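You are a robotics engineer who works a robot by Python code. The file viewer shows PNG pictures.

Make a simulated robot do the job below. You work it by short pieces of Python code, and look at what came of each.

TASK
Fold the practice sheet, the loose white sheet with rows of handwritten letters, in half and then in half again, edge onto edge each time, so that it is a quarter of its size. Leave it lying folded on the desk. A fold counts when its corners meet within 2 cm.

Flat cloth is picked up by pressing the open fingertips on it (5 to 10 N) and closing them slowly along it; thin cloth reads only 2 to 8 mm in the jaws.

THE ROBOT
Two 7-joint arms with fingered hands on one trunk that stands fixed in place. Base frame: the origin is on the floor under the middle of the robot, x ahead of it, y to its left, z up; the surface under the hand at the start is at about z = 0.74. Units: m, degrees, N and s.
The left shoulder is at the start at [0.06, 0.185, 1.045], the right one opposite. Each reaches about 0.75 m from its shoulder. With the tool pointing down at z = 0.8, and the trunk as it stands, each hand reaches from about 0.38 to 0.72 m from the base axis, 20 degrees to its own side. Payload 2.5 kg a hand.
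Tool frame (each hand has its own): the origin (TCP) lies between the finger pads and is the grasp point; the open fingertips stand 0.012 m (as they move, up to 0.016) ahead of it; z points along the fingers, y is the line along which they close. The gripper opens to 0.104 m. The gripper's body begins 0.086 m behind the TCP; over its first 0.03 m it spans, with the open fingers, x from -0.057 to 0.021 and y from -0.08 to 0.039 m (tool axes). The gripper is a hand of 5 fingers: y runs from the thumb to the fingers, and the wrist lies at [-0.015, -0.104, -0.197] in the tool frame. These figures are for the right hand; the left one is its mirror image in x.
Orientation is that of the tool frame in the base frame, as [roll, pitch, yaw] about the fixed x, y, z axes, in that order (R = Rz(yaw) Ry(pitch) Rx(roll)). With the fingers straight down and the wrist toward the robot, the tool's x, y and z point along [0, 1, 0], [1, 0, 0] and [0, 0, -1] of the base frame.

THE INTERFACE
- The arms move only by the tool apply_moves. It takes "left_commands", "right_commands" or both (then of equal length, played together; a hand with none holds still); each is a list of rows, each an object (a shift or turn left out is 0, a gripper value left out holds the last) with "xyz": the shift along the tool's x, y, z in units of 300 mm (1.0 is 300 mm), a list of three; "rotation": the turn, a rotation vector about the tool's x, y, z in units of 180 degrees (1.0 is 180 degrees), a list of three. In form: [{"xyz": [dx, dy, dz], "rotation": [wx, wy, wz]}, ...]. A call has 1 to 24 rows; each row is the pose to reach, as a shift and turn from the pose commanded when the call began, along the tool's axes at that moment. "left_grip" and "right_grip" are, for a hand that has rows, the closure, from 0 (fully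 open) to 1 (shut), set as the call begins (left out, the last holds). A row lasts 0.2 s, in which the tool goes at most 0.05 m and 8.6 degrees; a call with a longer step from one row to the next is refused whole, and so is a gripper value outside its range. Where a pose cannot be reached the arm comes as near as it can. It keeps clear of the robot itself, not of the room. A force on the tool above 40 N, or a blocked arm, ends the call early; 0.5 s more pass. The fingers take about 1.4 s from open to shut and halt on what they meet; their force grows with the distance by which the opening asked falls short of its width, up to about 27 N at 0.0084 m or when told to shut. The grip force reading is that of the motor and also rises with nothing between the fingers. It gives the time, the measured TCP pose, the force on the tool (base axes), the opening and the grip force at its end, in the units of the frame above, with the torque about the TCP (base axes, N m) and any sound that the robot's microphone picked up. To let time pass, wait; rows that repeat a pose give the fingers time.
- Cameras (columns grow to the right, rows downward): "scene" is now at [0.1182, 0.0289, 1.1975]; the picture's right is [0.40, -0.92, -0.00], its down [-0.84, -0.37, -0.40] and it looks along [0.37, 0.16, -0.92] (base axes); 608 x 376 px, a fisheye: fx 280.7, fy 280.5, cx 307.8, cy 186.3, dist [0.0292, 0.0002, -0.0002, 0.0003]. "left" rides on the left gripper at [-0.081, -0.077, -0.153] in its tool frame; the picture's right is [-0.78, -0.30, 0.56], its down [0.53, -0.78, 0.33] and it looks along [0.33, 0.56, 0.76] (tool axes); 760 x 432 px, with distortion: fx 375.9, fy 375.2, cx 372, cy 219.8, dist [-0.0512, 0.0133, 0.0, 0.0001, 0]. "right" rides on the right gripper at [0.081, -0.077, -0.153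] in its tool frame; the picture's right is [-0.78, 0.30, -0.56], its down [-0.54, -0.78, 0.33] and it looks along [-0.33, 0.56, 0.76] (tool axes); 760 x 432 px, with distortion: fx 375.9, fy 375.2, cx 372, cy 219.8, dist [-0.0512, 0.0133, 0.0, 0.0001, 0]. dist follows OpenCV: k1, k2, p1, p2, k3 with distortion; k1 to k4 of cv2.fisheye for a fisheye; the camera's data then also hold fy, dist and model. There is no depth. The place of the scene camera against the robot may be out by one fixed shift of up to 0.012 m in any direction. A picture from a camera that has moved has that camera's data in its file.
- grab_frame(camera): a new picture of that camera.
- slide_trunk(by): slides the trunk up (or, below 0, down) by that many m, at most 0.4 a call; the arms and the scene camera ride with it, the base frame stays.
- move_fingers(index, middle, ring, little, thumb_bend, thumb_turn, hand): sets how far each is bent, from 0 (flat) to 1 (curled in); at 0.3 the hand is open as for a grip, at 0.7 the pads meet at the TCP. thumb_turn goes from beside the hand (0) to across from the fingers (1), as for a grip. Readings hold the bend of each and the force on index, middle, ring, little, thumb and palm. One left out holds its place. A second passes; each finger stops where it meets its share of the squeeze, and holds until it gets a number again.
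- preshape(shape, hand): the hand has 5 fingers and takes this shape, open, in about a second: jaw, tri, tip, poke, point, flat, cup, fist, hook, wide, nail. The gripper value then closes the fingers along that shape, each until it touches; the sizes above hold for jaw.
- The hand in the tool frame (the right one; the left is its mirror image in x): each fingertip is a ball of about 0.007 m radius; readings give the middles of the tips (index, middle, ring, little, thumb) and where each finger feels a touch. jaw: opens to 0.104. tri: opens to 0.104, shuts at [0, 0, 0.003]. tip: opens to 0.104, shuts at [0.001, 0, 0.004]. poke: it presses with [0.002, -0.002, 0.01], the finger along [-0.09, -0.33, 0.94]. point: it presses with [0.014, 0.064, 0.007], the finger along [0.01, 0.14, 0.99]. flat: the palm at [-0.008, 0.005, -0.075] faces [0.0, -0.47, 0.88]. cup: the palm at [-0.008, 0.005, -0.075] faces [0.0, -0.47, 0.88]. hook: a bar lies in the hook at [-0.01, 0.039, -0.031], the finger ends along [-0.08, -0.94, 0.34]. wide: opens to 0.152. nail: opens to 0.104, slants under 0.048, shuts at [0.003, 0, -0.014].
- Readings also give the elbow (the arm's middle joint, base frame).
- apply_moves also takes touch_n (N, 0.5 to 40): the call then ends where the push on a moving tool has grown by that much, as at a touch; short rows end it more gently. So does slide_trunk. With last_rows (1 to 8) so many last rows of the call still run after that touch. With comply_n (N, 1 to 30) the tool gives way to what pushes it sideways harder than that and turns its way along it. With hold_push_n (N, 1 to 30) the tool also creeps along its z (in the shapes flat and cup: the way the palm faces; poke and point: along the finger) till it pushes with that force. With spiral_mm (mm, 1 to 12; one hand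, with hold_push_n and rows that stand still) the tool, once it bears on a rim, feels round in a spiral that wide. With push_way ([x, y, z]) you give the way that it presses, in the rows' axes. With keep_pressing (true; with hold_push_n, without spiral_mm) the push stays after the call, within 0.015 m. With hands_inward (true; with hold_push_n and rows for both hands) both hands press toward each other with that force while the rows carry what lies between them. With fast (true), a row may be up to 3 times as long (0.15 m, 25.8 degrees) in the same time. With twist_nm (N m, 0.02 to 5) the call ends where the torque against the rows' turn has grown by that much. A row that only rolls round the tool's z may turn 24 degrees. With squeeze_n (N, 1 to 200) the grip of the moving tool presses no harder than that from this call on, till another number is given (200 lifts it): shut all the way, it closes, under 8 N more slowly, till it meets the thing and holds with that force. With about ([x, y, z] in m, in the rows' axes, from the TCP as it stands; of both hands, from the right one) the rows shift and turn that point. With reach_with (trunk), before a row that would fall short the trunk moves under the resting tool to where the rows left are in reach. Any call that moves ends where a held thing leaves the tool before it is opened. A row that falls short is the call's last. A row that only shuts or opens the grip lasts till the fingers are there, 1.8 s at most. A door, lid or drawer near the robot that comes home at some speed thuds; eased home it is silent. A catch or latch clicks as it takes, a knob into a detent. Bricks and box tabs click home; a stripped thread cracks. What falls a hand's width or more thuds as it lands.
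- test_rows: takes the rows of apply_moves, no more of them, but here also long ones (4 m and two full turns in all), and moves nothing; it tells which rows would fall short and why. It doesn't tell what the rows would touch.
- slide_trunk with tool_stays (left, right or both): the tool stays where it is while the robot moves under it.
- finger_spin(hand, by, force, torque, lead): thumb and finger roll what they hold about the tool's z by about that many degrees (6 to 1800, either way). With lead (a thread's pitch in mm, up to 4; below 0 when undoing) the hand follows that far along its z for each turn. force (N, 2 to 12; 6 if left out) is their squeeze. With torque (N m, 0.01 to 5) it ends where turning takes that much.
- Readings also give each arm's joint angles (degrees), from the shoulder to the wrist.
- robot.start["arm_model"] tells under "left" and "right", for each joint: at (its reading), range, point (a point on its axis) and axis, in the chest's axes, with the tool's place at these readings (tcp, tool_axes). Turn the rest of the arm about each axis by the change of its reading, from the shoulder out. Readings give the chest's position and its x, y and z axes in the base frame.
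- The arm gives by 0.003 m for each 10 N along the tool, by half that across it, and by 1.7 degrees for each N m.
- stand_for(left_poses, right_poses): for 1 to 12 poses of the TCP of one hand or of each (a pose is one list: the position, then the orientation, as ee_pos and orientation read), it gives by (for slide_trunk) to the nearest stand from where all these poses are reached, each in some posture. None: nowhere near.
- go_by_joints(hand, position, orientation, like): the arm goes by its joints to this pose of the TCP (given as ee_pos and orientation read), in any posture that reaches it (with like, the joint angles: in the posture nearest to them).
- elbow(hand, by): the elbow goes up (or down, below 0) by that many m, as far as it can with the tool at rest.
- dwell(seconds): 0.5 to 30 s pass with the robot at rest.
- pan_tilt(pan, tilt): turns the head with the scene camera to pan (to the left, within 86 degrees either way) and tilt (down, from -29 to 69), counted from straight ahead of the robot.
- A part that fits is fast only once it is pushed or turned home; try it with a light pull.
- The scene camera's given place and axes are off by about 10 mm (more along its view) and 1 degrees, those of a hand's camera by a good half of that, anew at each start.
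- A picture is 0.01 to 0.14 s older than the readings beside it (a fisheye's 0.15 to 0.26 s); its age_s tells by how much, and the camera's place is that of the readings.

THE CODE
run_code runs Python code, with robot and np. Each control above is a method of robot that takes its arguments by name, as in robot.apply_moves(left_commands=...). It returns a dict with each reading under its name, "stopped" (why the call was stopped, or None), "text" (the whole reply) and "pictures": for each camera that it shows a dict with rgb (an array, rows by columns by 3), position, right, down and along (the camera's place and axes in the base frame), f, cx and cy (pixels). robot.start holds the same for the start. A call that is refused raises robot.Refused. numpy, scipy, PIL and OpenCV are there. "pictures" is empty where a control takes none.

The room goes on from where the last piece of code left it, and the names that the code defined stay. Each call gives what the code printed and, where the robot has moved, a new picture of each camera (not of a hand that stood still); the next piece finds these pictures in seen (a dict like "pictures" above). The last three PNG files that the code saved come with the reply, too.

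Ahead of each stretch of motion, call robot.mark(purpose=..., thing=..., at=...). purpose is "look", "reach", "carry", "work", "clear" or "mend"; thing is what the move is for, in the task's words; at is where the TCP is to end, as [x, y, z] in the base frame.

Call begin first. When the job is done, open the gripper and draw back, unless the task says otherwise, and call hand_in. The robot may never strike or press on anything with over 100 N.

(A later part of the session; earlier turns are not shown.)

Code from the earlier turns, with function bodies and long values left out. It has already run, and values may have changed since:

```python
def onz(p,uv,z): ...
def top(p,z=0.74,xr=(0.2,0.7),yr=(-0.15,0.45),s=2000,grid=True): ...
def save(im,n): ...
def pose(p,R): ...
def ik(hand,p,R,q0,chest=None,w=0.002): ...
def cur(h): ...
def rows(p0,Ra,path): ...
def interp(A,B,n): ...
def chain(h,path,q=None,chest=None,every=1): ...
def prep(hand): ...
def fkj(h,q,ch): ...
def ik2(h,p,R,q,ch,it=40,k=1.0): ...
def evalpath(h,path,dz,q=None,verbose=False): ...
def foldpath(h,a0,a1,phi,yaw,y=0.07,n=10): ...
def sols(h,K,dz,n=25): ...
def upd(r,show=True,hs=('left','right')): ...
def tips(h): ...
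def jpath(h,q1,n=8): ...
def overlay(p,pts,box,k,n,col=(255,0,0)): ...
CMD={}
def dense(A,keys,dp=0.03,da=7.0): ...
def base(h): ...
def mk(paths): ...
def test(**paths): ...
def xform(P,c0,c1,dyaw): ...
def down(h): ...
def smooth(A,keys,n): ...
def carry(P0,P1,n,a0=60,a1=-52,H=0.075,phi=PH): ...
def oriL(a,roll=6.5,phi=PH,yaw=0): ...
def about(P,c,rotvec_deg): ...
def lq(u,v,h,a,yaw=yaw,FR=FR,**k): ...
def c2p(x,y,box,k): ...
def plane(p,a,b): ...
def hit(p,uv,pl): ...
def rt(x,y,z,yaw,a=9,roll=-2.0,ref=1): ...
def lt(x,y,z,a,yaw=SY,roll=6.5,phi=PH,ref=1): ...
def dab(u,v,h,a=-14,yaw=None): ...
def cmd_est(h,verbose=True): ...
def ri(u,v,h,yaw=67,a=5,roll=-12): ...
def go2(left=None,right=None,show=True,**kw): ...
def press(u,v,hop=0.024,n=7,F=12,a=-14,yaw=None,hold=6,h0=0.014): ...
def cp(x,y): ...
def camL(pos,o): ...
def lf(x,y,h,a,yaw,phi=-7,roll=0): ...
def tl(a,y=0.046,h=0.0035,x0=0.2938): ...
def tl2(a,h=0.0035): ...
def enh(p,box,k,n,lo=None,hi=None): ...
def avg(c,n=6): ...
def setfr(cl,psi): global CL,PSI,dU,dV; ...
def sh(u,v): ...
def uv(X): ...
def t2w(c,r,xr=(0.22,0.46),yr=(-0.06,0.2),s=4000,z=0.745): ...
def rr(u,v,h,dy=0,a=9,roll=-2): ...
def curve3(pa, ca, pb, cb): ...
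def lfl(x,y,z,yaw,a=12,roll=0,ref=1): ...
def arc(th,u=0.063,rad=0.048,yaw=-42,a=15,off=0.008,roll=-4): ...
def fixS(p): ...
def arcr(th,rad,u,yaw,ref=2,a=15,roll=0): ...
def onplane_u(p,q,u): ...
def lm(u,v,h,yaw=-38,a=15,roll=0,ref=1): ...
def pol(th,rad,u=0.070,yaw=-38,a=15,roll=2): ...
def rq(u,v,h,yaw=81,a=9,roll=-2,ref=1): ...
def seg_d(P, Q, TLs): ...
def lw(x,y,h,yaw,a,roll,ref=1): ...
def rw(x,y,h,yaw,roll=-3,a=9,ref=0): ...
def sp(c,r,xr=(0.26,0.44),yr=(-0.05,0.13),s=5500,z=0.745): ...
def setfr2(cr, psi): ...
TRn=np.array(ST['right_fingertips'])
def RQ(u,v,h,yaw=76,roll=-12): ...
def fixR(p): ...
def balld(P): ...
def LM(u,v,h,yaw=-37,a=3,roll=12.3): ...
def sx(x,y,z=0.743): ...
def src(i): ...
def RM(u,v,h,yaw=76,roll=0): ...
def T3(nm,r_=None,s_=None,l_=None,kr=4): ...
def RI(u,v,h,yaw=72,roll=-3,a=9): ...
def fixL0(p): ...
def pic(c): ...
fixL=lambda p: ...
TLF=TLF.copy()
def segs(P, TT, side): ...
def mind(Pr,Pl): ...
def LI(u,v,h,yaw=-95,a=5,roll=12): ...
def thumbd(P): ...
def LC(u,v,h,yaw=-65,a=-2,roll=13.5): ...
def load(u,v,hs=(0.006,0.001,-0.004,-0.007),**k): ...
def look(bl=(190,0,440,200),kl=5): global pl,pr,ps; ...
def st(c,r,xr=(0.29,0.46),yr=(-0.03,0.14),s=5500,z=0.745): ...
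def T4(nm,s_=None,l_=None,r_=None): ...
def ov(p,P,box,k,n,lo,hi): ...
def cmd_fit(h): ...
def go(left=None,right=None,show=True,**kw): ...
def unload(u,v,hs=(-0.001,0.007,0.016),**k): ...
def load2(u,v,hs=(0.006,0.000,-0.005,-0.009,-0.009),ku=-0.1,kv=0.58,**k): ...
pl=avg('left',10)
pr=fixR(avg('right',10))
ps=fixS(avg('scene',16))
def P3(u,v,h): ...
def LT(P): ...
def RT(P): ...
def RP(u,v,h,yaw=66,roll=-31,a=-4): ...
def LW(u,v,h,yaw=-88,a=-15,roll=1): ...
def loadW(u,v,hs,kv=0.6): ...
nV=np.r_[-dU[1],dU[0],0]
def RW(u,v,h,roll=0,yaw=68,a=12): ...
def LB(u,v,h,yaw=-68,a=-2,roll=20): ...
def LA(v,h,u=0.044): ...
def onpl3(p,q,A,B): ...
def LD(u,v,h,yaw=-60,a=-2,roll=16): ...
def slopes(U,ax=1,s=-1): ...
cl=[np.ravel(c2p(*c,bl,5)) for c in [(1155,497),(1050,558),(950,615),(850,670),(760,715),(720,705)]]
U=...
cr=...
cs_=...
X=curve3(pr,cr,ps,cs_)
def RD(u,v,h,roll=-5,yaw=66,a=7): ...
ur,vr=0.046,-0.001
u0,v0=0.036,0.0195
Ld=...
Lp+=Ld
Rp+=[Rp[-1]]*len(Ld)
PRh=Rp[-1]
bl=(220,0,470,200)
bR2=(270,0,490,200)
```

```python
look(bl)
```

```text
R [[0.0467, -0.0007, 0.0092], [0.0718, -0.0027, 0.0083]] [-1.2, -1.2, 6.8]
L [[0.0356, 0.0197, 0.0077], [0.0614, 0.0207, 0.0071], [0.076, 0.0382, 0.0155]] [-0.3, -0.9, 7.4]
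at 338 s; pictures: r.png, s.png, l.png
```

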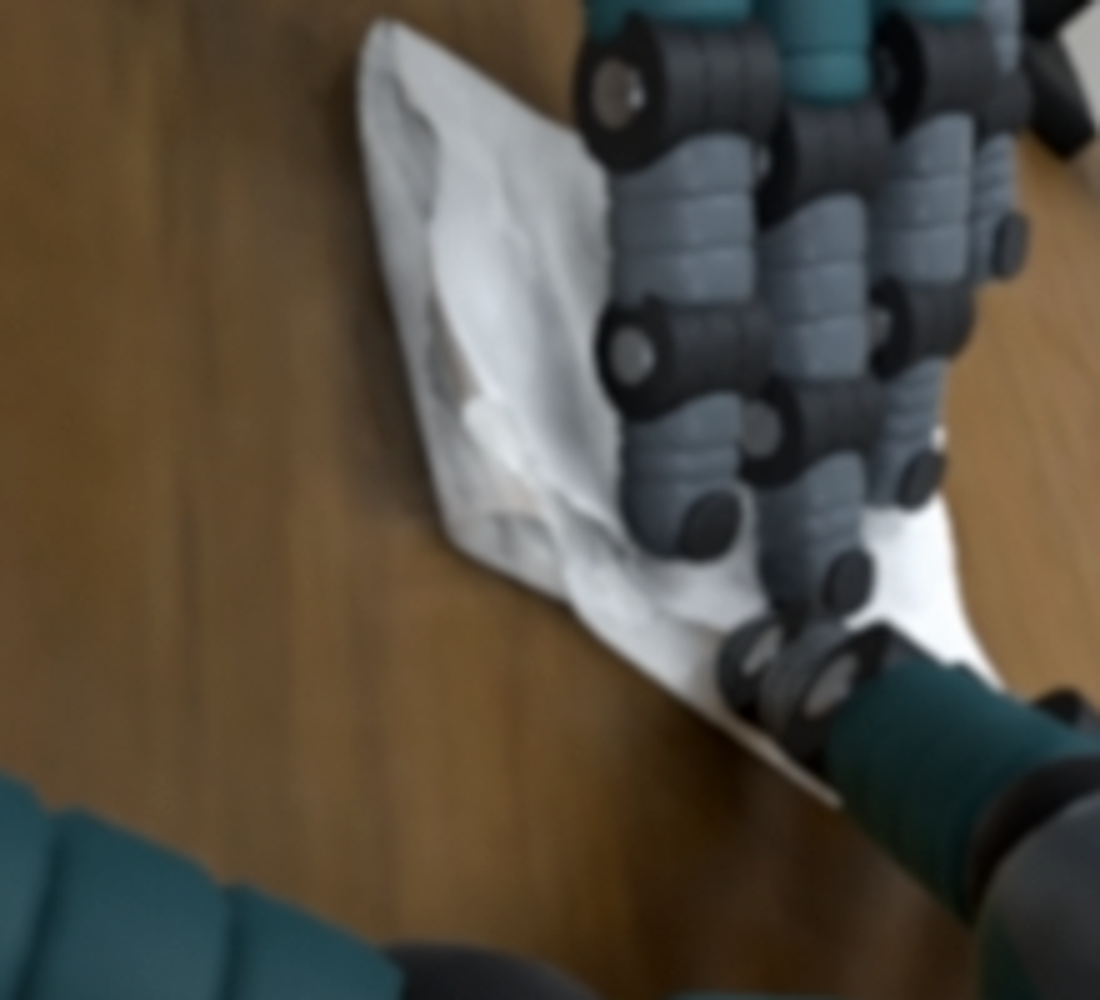

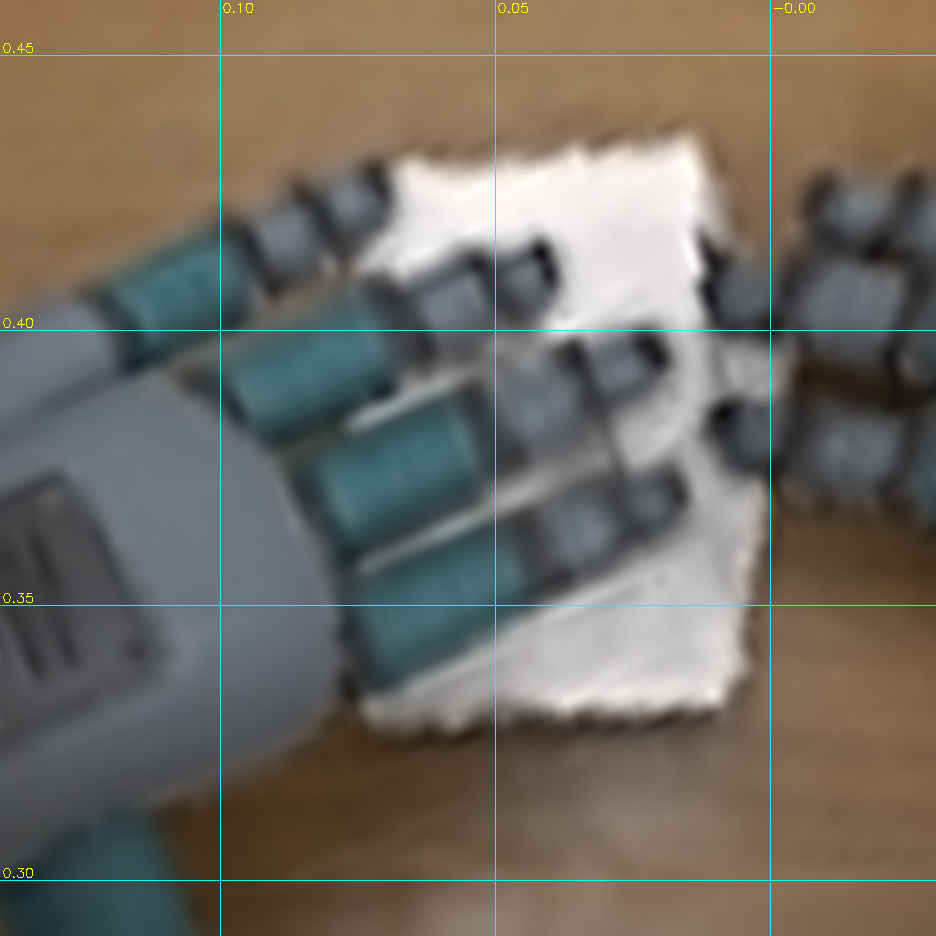

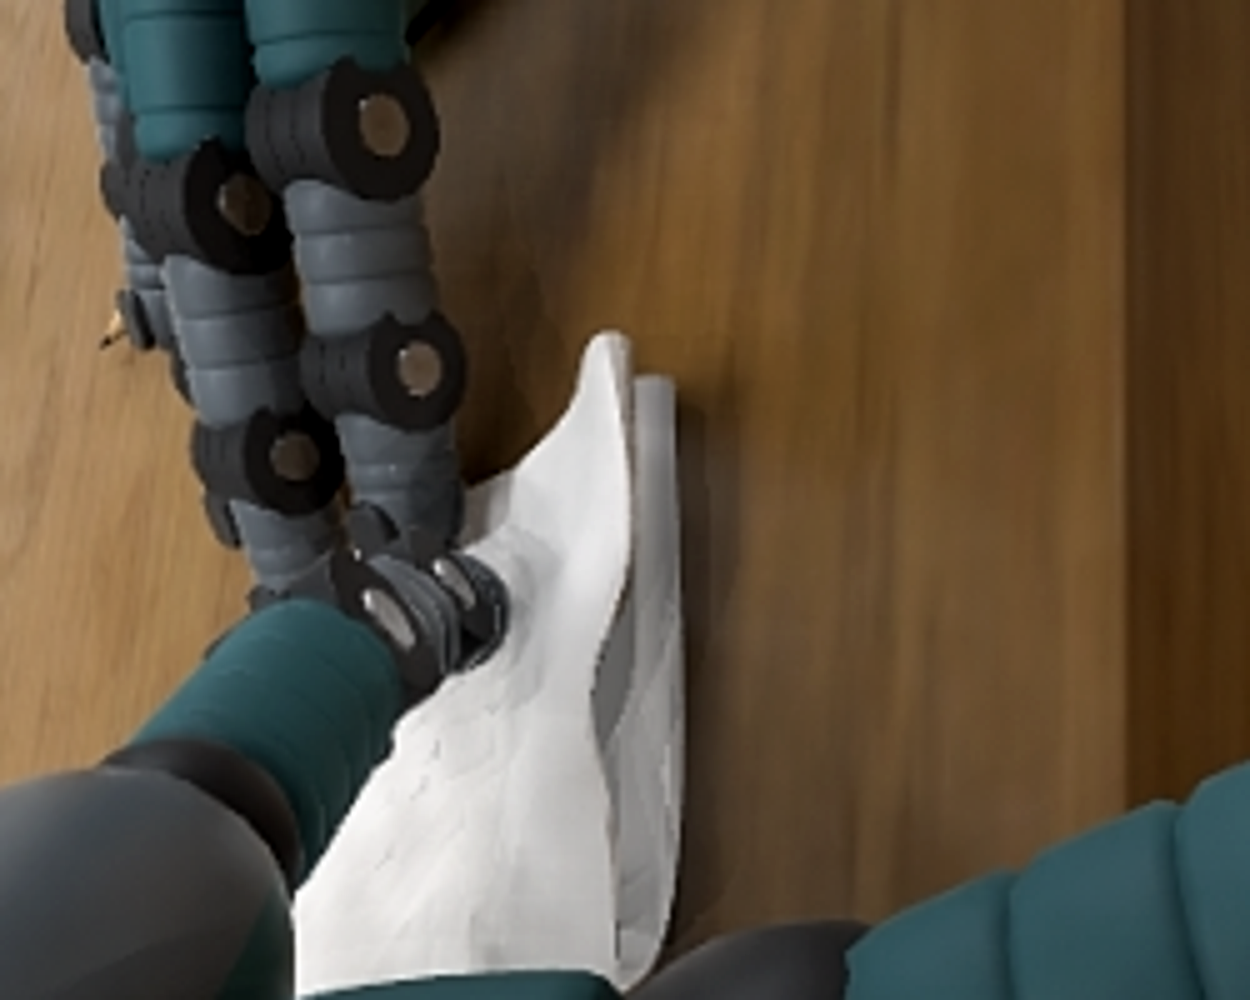

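```python
P1=LD(0.036,0.0255,-0.007);P2=LD(0.036,0.036,-0.007)
robot.mark(purpose='mend',thing='practice sheet',at=list(P2[0]))
path=dense(CMD['left'],[P1,P2],dp=0.004)
r=go2(left=path+[P2],right=[PRh]*(len(path)+1))
look(bl)
```

```text
stopped: None t 338.8 chest [0.0011, 0.0005, 1.1679]
left [0.3336, 0.1309, 0.7203] [179.4, -15.6, 30.5] F [1.6, -4.1, 8.4] w 0.1692 g 0.1 ff [0.0, 0.0, 0.1, 0.0, 0.1, 0.0] q [6.4, 52.9, -53.0, 115.2, 21.7, -36.3, -3.1]
right [0.3582, -0.0814, 0.7104] [171.1, 4.7, 156.0] F [0.2, 0.4, 6.6] w 0.1665 g 0.1 ff [0.1, 0.0, 0.1, 0.0, 0.0, 0.0] q [5.9, 39.1, -39.4, 99.5, -117.6, 39.3, 133.3]
R [[0.0466, 0.0027, 0.0065], [0.0713, 0.0006, 0.0066]] [0.2, 0.4, 6.6]
L [[0.0358, 0.0325, 0.0073], [0.0614, 0.032, 0.0076], [0.0759, 0.0517, 0.0133]] [1.6, -4.1, 8.4]
at 339 s; pictures: scene, left, r.png, s.png, l.png
```

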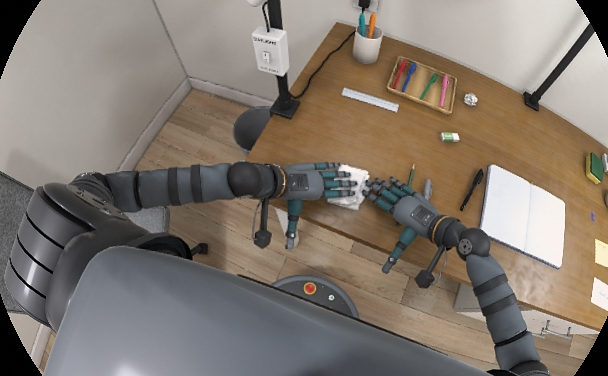

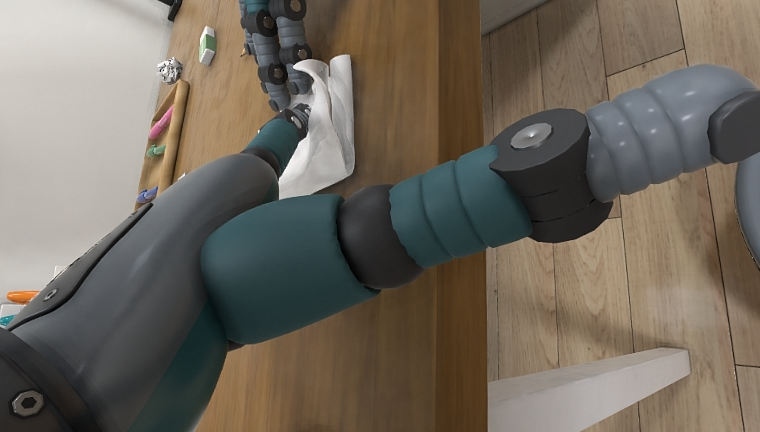

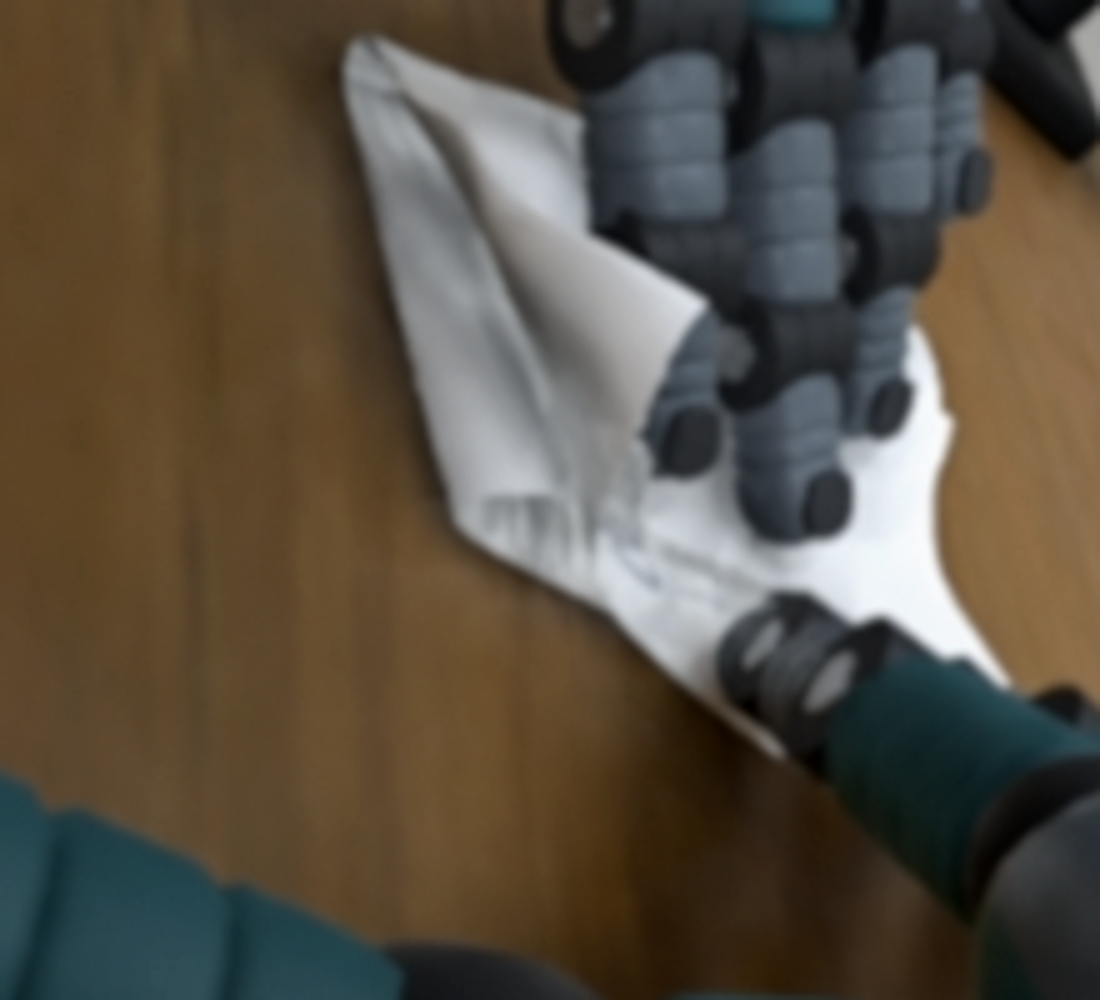

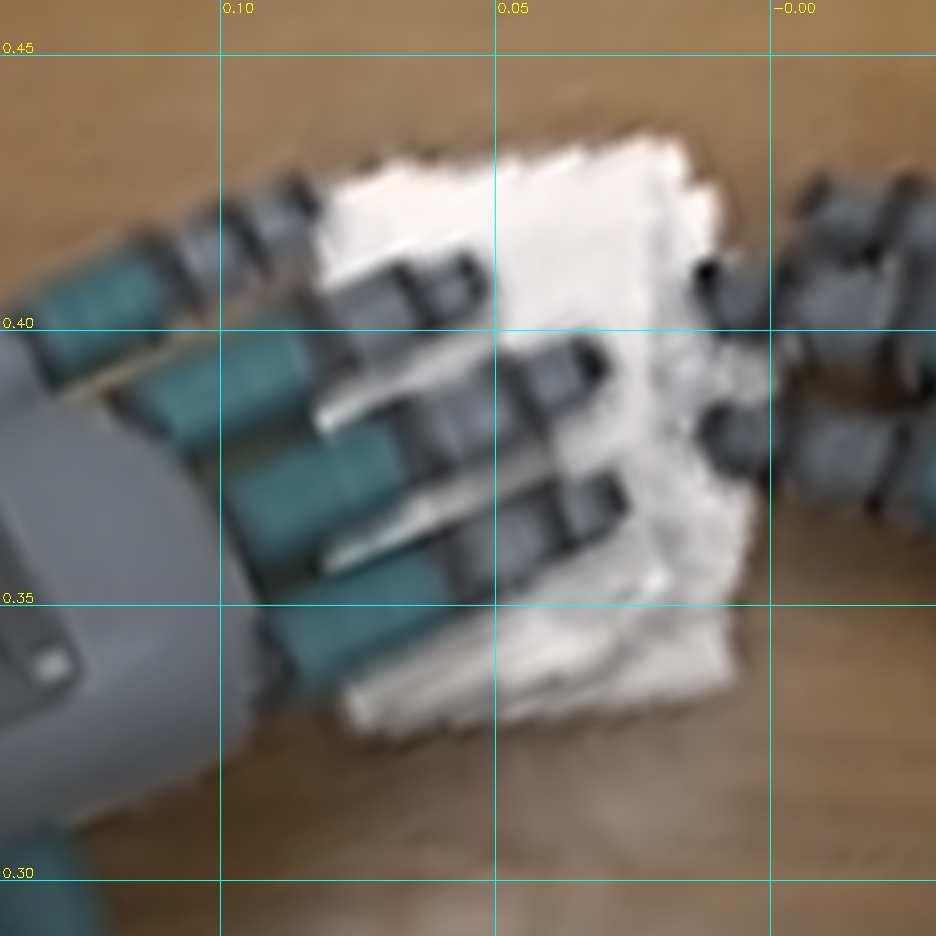

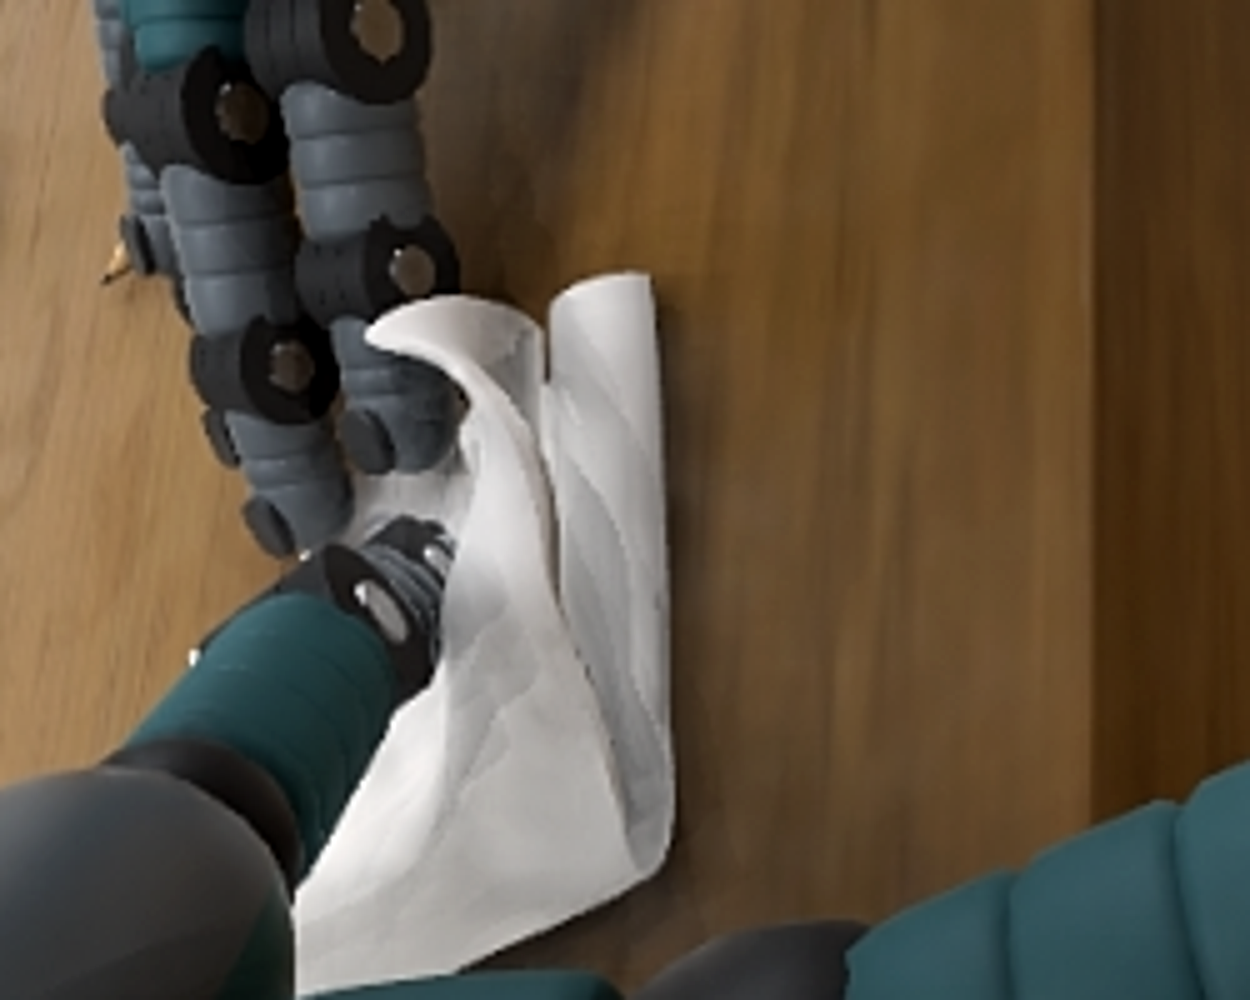

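```python
P3=LD(0.036,0.0135,-0.007)
print(mind(PRh,LD(0.036,0.017,0.006)))
robot.mark(purpose='mend',thing='practice sheet',at=list(P3[0]))
path=dense(CMD['left'],[P3],dp=0.005)
r=go2(left=path+[P3],right=[PRh]*(len(path)+1))
look(bl)
```

```text
(0.0246, 1, 1)
stopped: None t 340.1 chest [0.0009, 0.001, 1.1678]
left [0.3358, 0.1152, 0.7228] [178.9, -15.7, 31.1] F [-1.6, 5.9, 11.2] w 0.1696 g 0.1 ff [0.0, 0.0, 0.1, 0.0, 0.0, 0.0] q [6.7, 49.4, -52.9, 115.0, 19.4, -38.9, -2.3]
right [0.359, -0.0839, 0.71] [170.9, 4.7, 155.8] F [-0.1, -2.7, 6.0] w 0.1666 g 0.0 ff [0.0, 0.0, 0.0, 0.0, 0.1, 0.0] q [5.8, 39.2, -39.2, 99.4, -117.4, 39.0, 133.2]
R [[0.0478, -0.0007, 0.0075], [0.0735, -0.0026, 0.0064]] [-0.1, -2.7, 6.0]
L [[0.0383, 0.0204, 0.0086], [0.065, 0.0203, 0.009], [0.0767, 0.0366, 0.0167]] [-1.6, 5.9, 11.2]
at 340 s; pictures: scene, left, r.png, s.png, l.png
```

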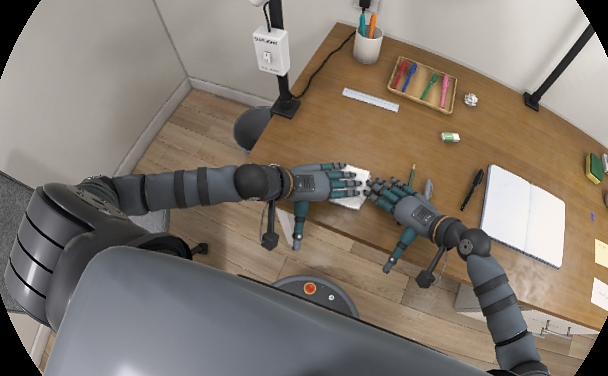

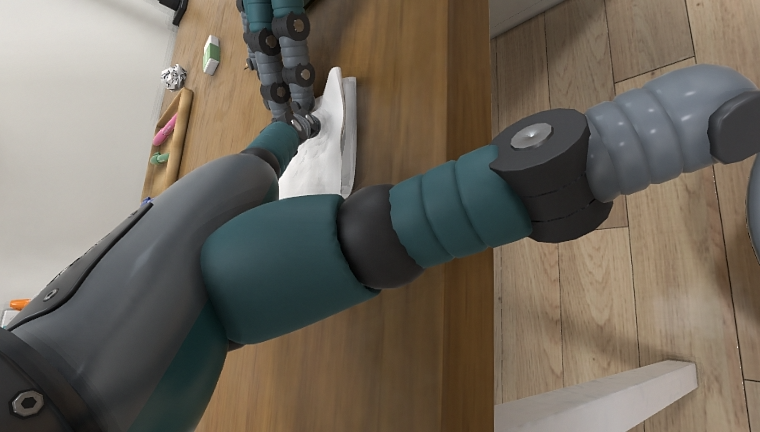

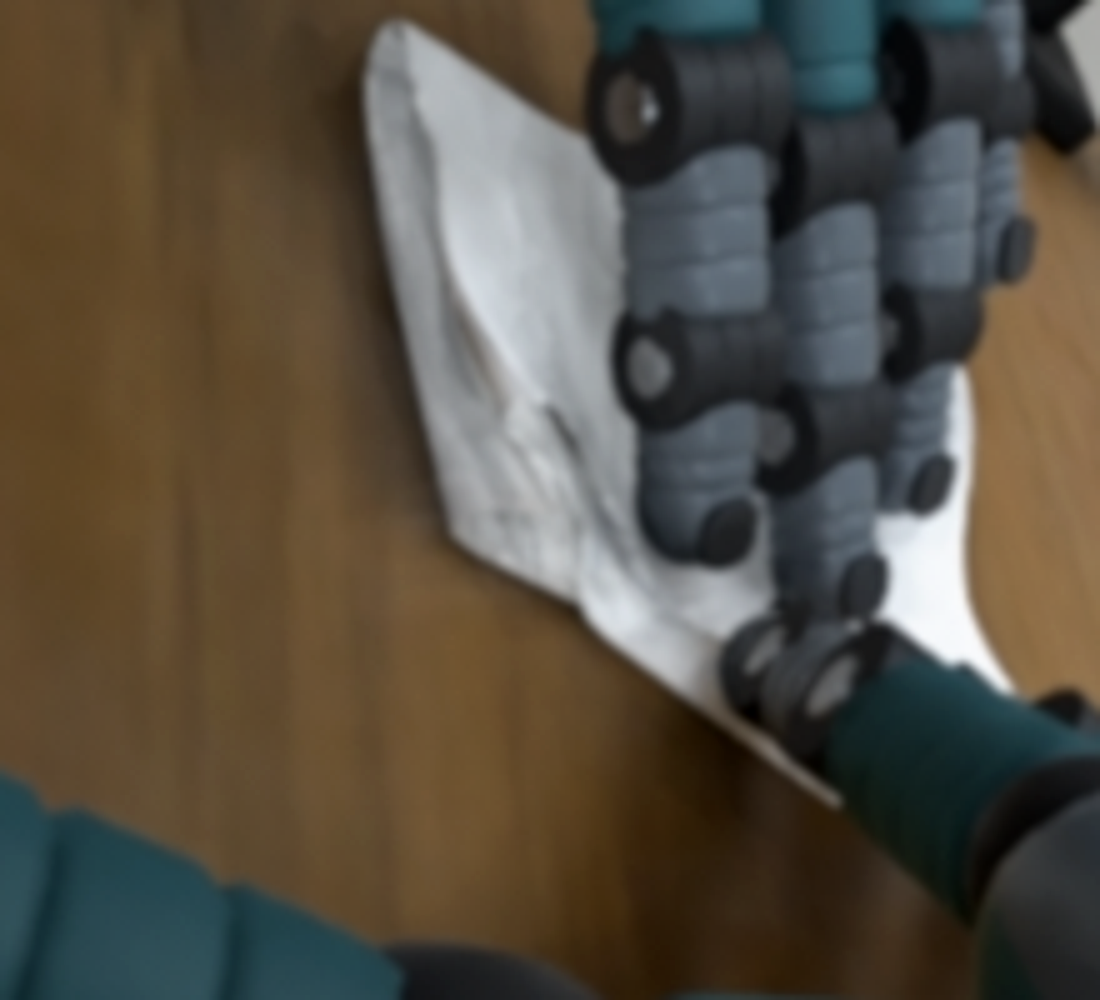

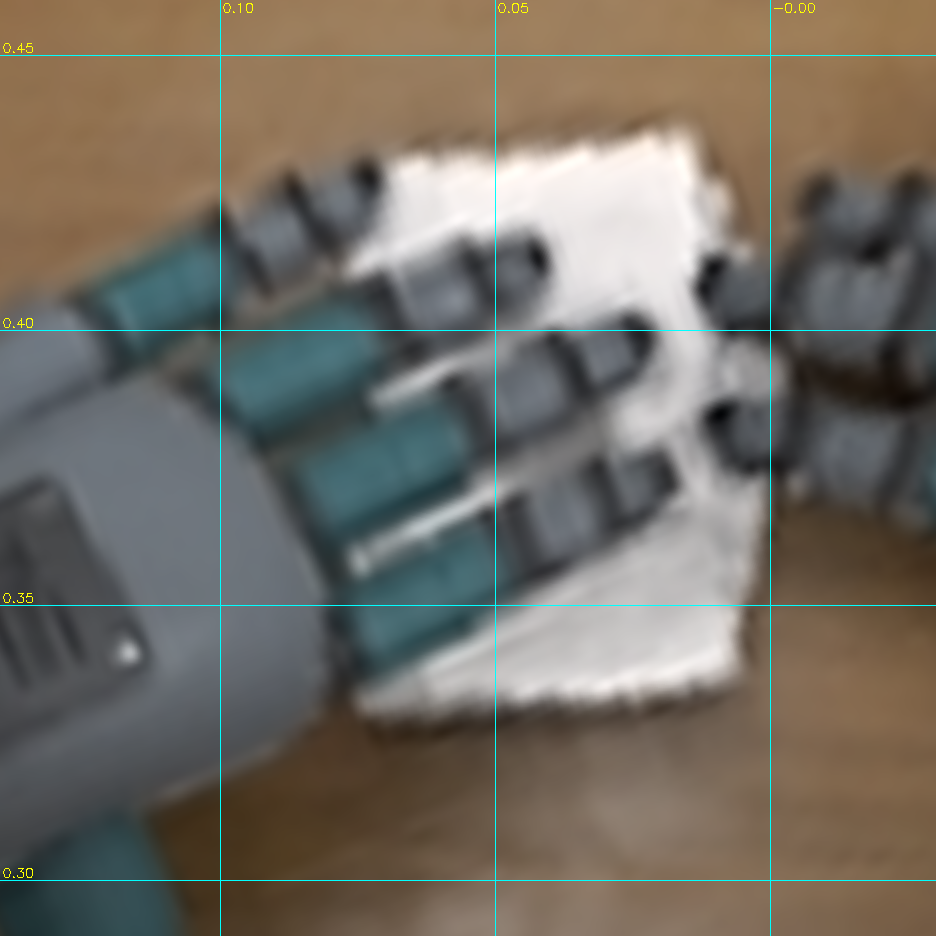

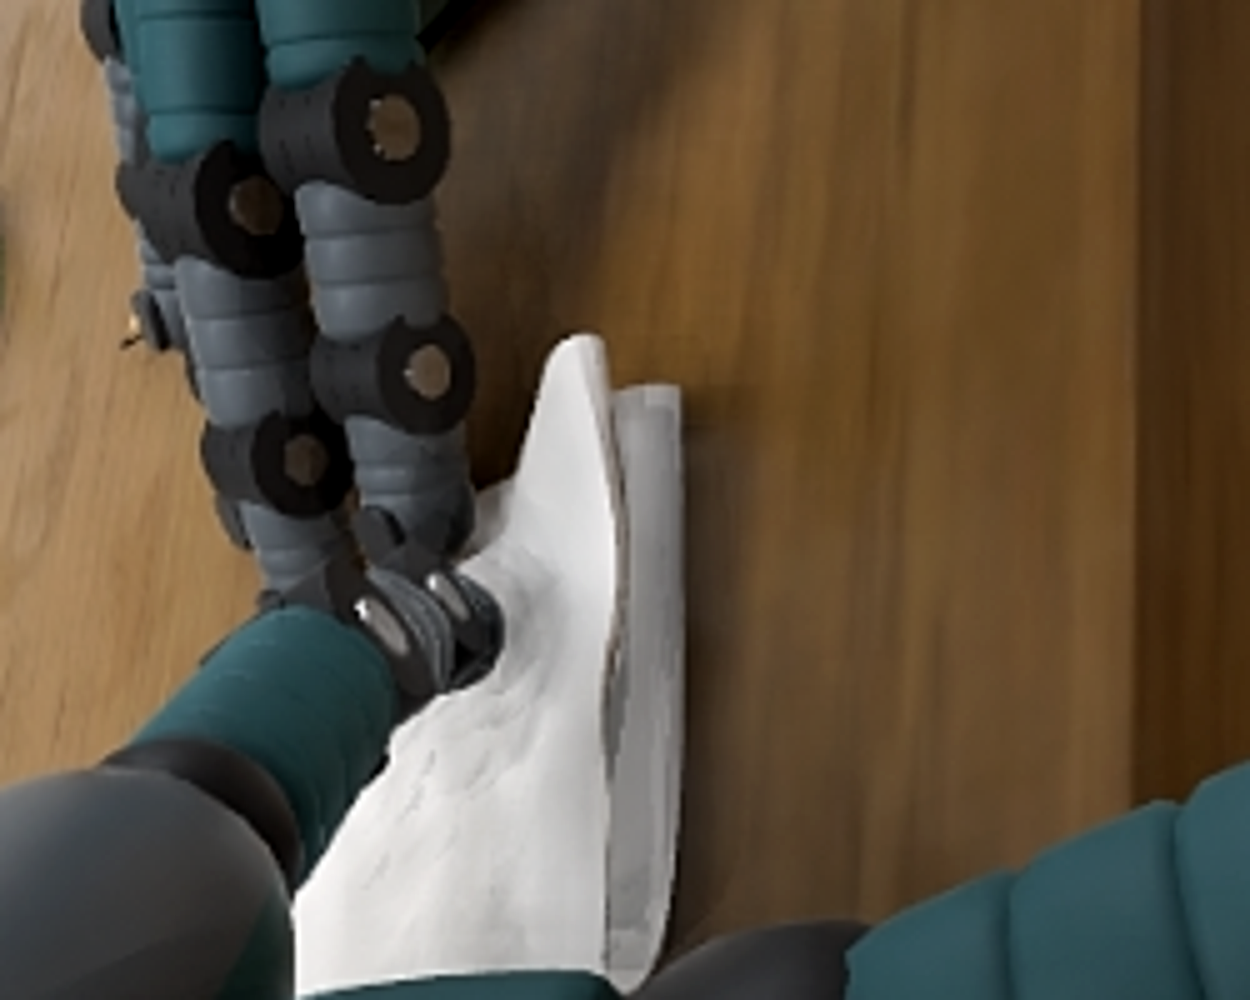

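```python
X=T4('CR',s_=(742,668),l_=(680,387),r_=(450,537))
X=T4('CR lr',l_=(680,387),r_=(450,537))
X=T4('CL',l_=(585,335),r_=(515,400))
X=T4('CL2',l_=(585,335),r_=(545,405))
X=T4('fold/spine',l_=(635,990),r_=(395,22))
for q in [(450,537),(520,575),(578,603),(600,635),(700,710),(838,803)]:
    print(q,np.round(uv(onz(pr,c2p(*q,bR2,5),0.743))[0],4))
enh(pr,(340,50,440,170),10,'r2.png',60,255)
def fing(P,T):
    return np.round(uv(P[0]+np.array(T)@P[1].T),4)
print(fing(PRh,TRn));print(fing(LD(0.036,0.0195,-0.005),TLF))
```

```text
CR [0.0029 0.0051 0.0037] [array([0.1, 0.3]), array([0.5, 0.9]), array([ 1.6, -0.2])]
CR lr [0.0024 0.0048 0.0037] [array([1., 0.]), array([ 1. , -0.3])]
CL [-0.0014  0.0088  0.0188] [array([0.8, 0. ]), array([ 0.8, -0.3])]
CL2 [0.0002 0.008  0.0194] [array([-1.9, -0.1]), array([-1.8,  0.6])]
fold/spine [0.0022 0.0755 0.0114] [array([-3.7, -0.1]), array([-2.8,  0.9])]
(450, 537) [0.0025 0.0052 0.003 ]
(520, 575) [0.0124 0.0043 0.003 ]
(578, 603) [0.0214 0.004  0.003 ]
(600, 635) [0.0238 0.0005 0.003 ]
(700, 710) [ 0.039  -0.0045  0.003 ]
(838, 803) [ 0.063  -0.0103  0.003 ]
[[ 0.0434 -0.0034 -0.004 ]
 [ 0.0696 -0.0034 -0.0037]
 [ 0.0819 -0.0225  0.0023]
 [ 0.0883 -0.0515  0.0144]
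 [-0.1152 -0.0754  0.0389]]
[[ 0.0347  0.0267 -0.005 ]
 [ 0.0609  0.026  -0.0041]
 [ 0.0755  0.0426  0.0065]
 [ 0.0828  0.0694  0.0241]
 [-0.1207  0.1056  0.0323]]
at 340 s; pictures: r2.png
```

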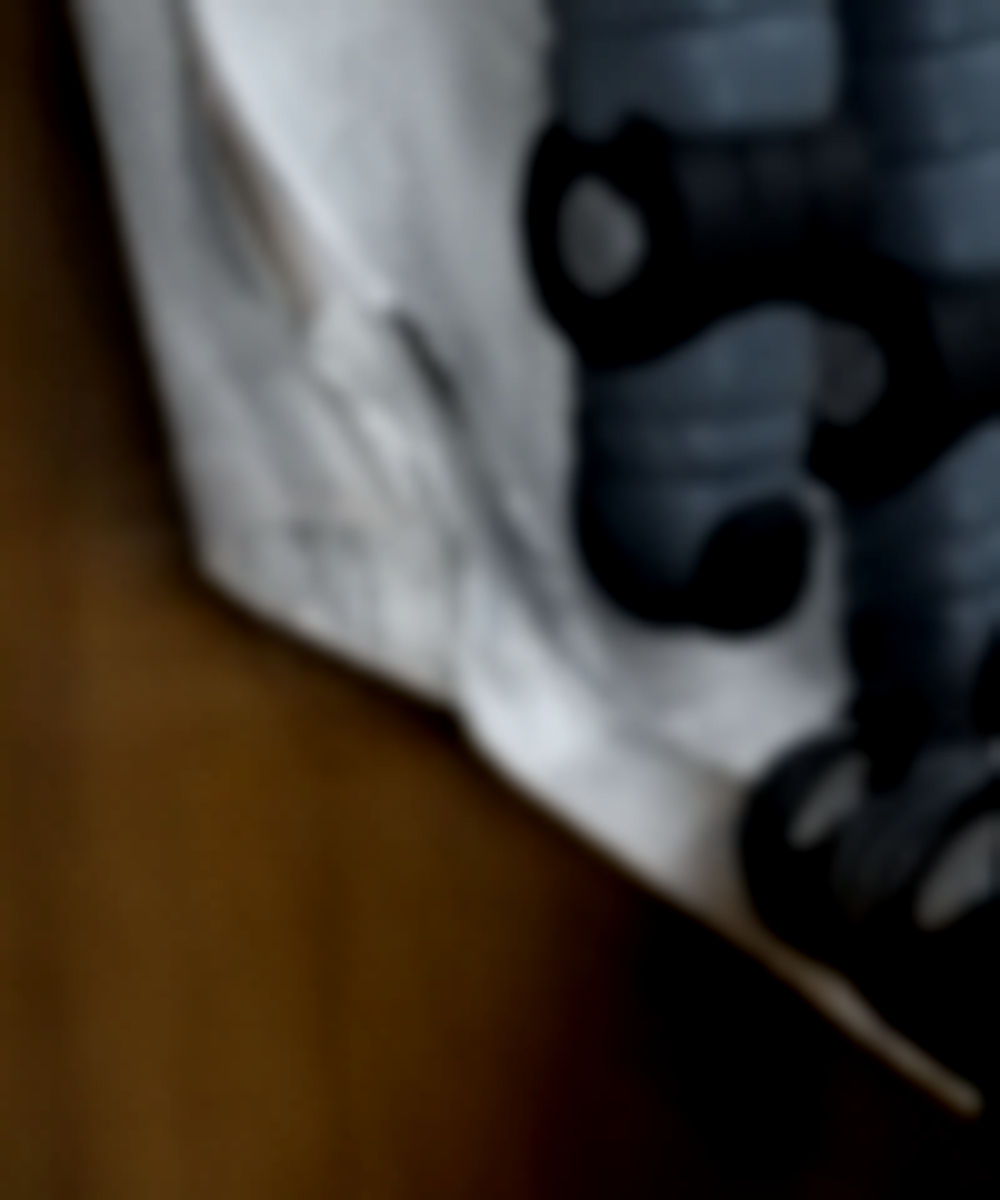

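```python
K=[LD(0.037,0.020,0.010),LD(0.030,0.036,0.030),LD(0.014,0.060,0.032),LD(0.008,0.0675,0.018)]
Pd=LD(0.008,0.068,-0.006)
print([ (balld(k),thumbd(k)) for k in K+[Pd]])
robot.mark(purpose='work',thing='practice sheet',at=list(Pd[0]))
path=dense(CMD['left'],K[:1],dp=0.012)+smooth(K[0],K[1:],6)+dense(K[-1],[Pd],dp=0.006)
r=go2(left=path+[Pd],right=[PRh]*(len(path)+1))
look(bl)
```

```text
[(np.float64(0.126), np.float64(0.137)), (np.float64(0.126), np.float64(0.139)), (np.float64(0.109), np.float64(0.137)), (np.float64(0.094), np.float64(0.13)), (np.float64(0.073), np.float64(0.118))]
stopped: stopped in row 5 (left hand): the held thing left the tool; the commanded pose is now the measured one t 341.5 chest [0.0027, 0.0001, 1.1674]
left [0.3346, 0.1192, 0.7428] [-178.4, -15.4, 30.1] F [-0.5, 0.0, 0.5] w 0.1675 g 0.0 ff [0.1, 0.1, 0.1, 0.1, 0.1, 0.0] q [8.7, 51.6, -52.4, 120.5, 22.1, -45.9, -2.0]
right [0.3573, -0.0831, 0.712] [170.3, 4.6, 155.9] F [-0.4, -0.1, 1.5] w 0.1655 g 0.1 ff [0.1, 0.0, 0.0, 0.0, 0.2, 0.0] q [5.6, 39.4, -39.1, 99.8, -116.6, 38.7, 132.6]
stopped: None t 344.2 chest [-0.0008, 0.0003, 1.169]
left [0.3021, 0.1652, 0.7238] [-179.9, -16.4, 30.4] F [-1.0, 1.3, 9.2] w 0.1689 g 0.1 ff [0.0, 0.1, 0.0, 0.0, 0.1, 0.0] q [-2.4, 61.2, -49.7, 119.8, 15.8, -31.2, 2.1]
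right [0.3566, -0.0842, 0.7117] [171.5, 4.9, 155.9] F [-1.1, 0.2, 7.5] w 0.1666 g 0.0 ff [0.1, 0.0, 0.0, 0.0, 0.1, 0.0] q [5.9, 39.2, -39.1, 100.0, -118.9, 40.0, 134.5]
R [[0.045, -0.0007, 0.0072], [0.0705, -0.0017, 0.0087]] [-1.1, 0.2, 7.5]
L [[0.0093, 0.0701, 0.0083], [0.0347, 0.0725, 0.008], [0.0483, 0.0889, 0.016]] [-1.0, 1.3, 9.2]
at 344 s; pictures: scene, left, r.png, s.png, l.png
```

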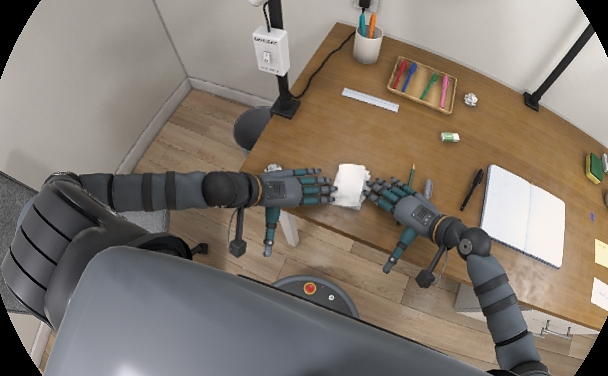

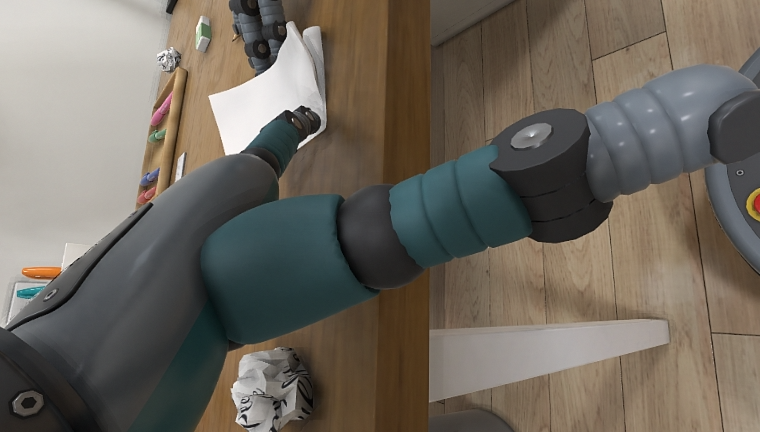

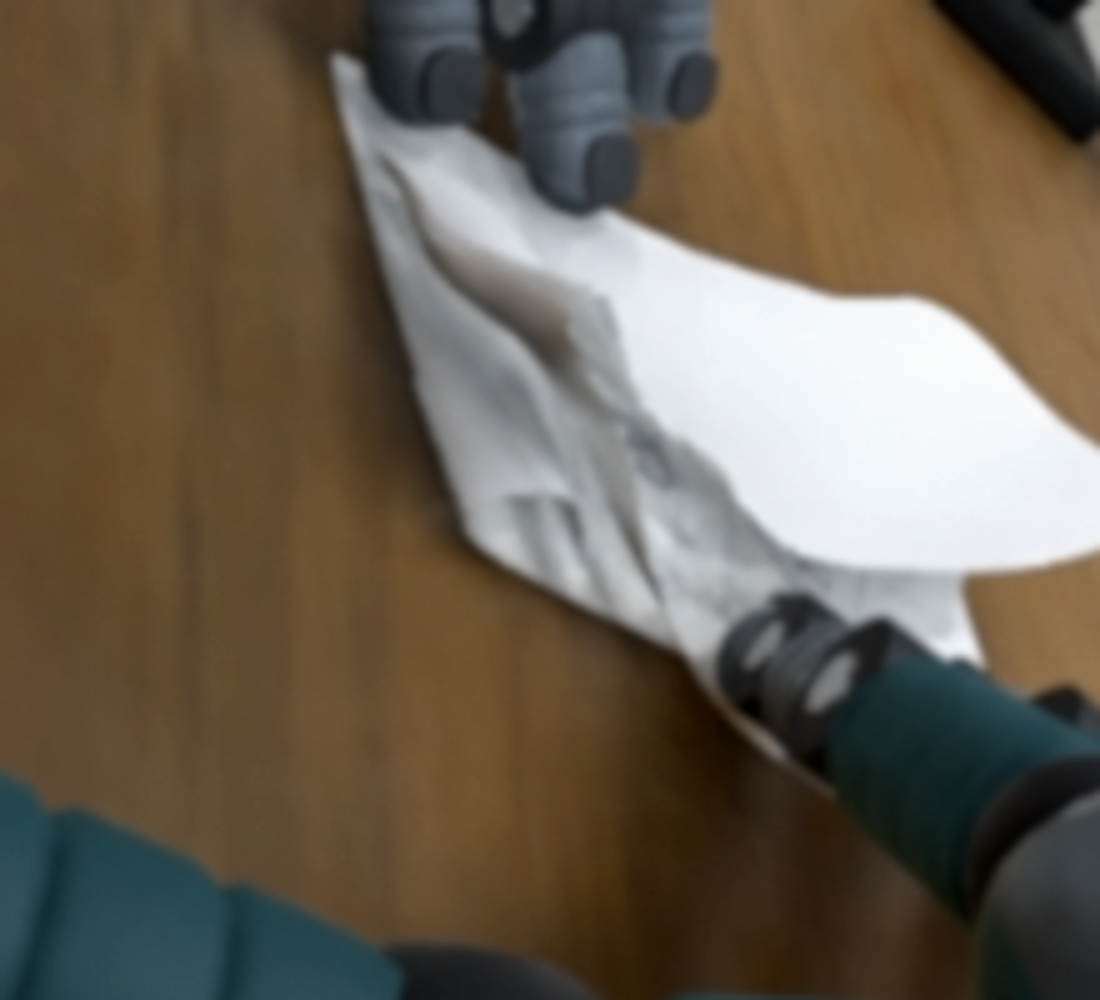

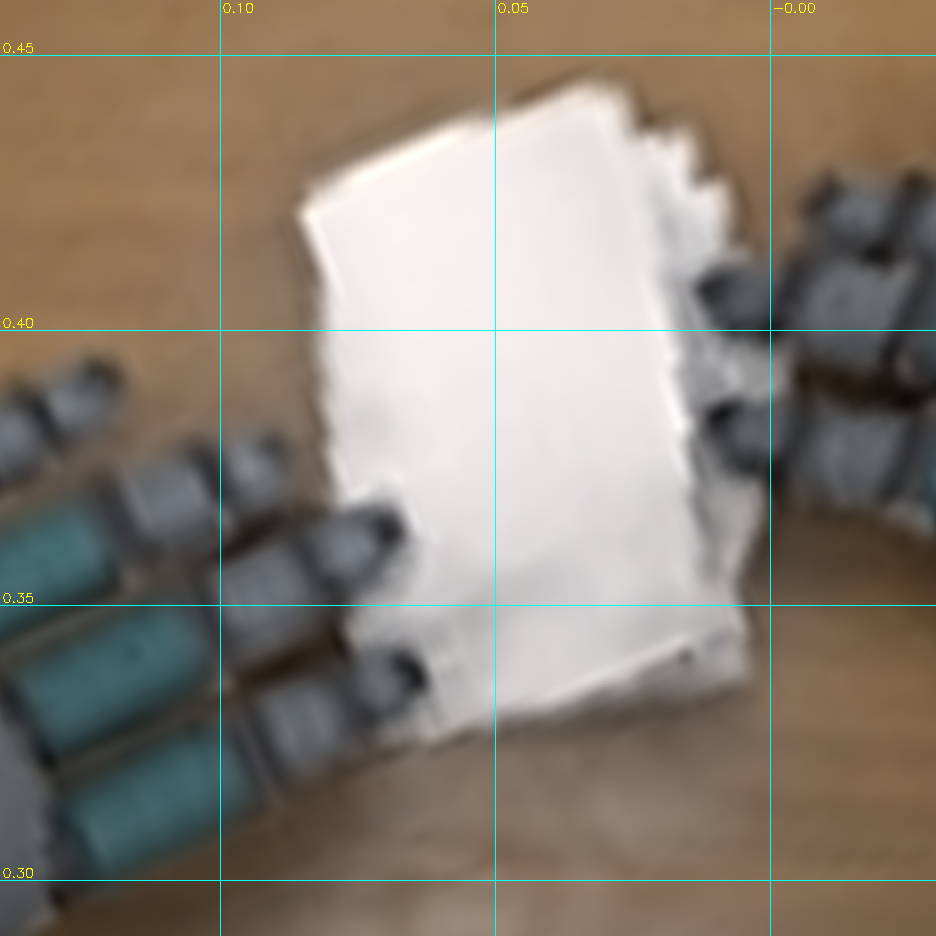

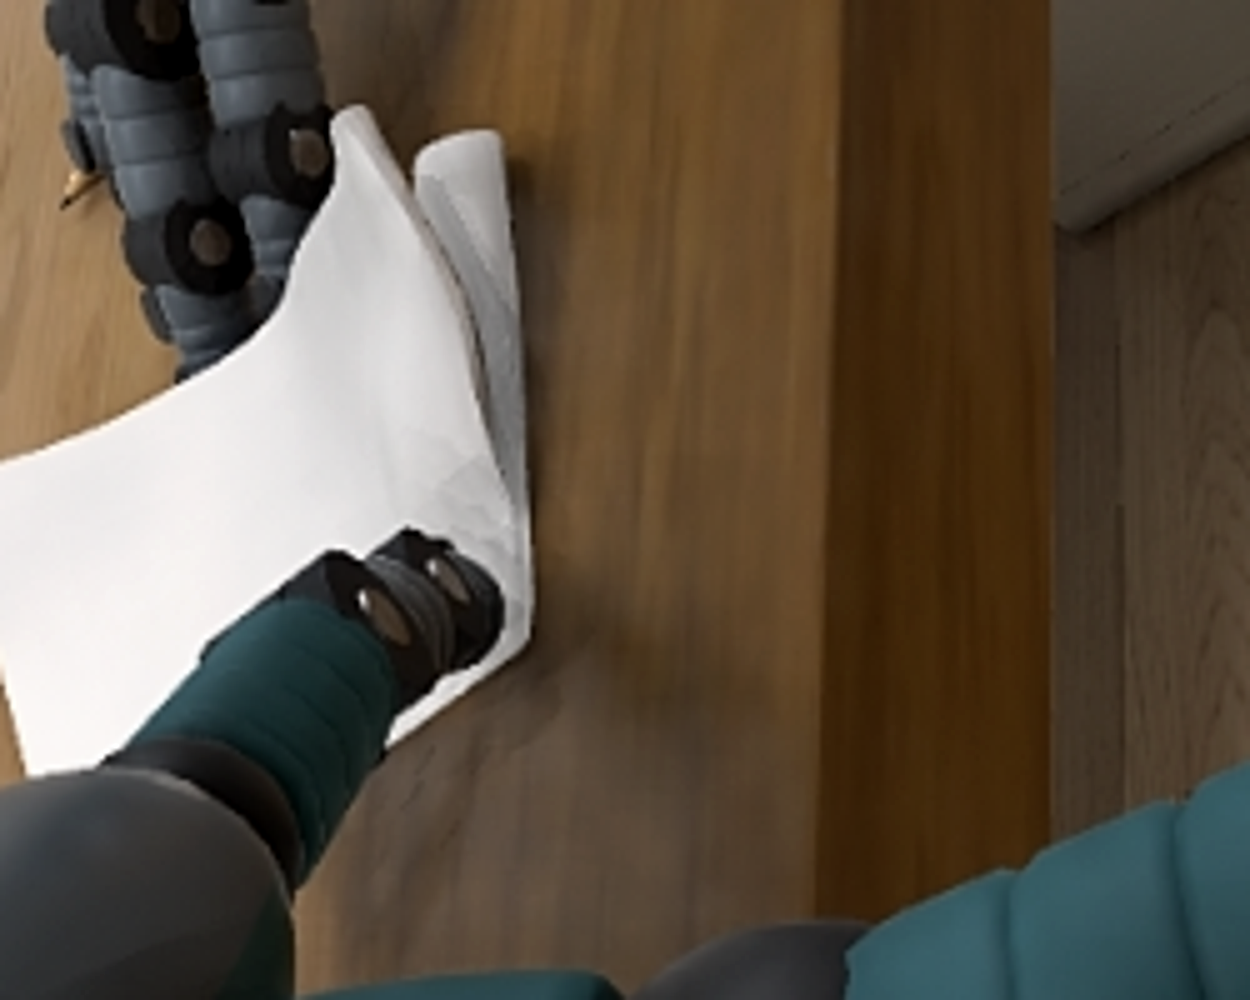

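```python
bR2=(270,0,530,200);bl=(170,0,420,200)
enh(pr,bR2,5,'r.png',20,255);enh(pl,bl,5,'l.png',20,255)
save(top(ps,0.745,(0.29,0.46),(-0.03,0.14),5500),'s.png')
```

```text
at 344 s; pictures: r.png, l.png, s.png
```

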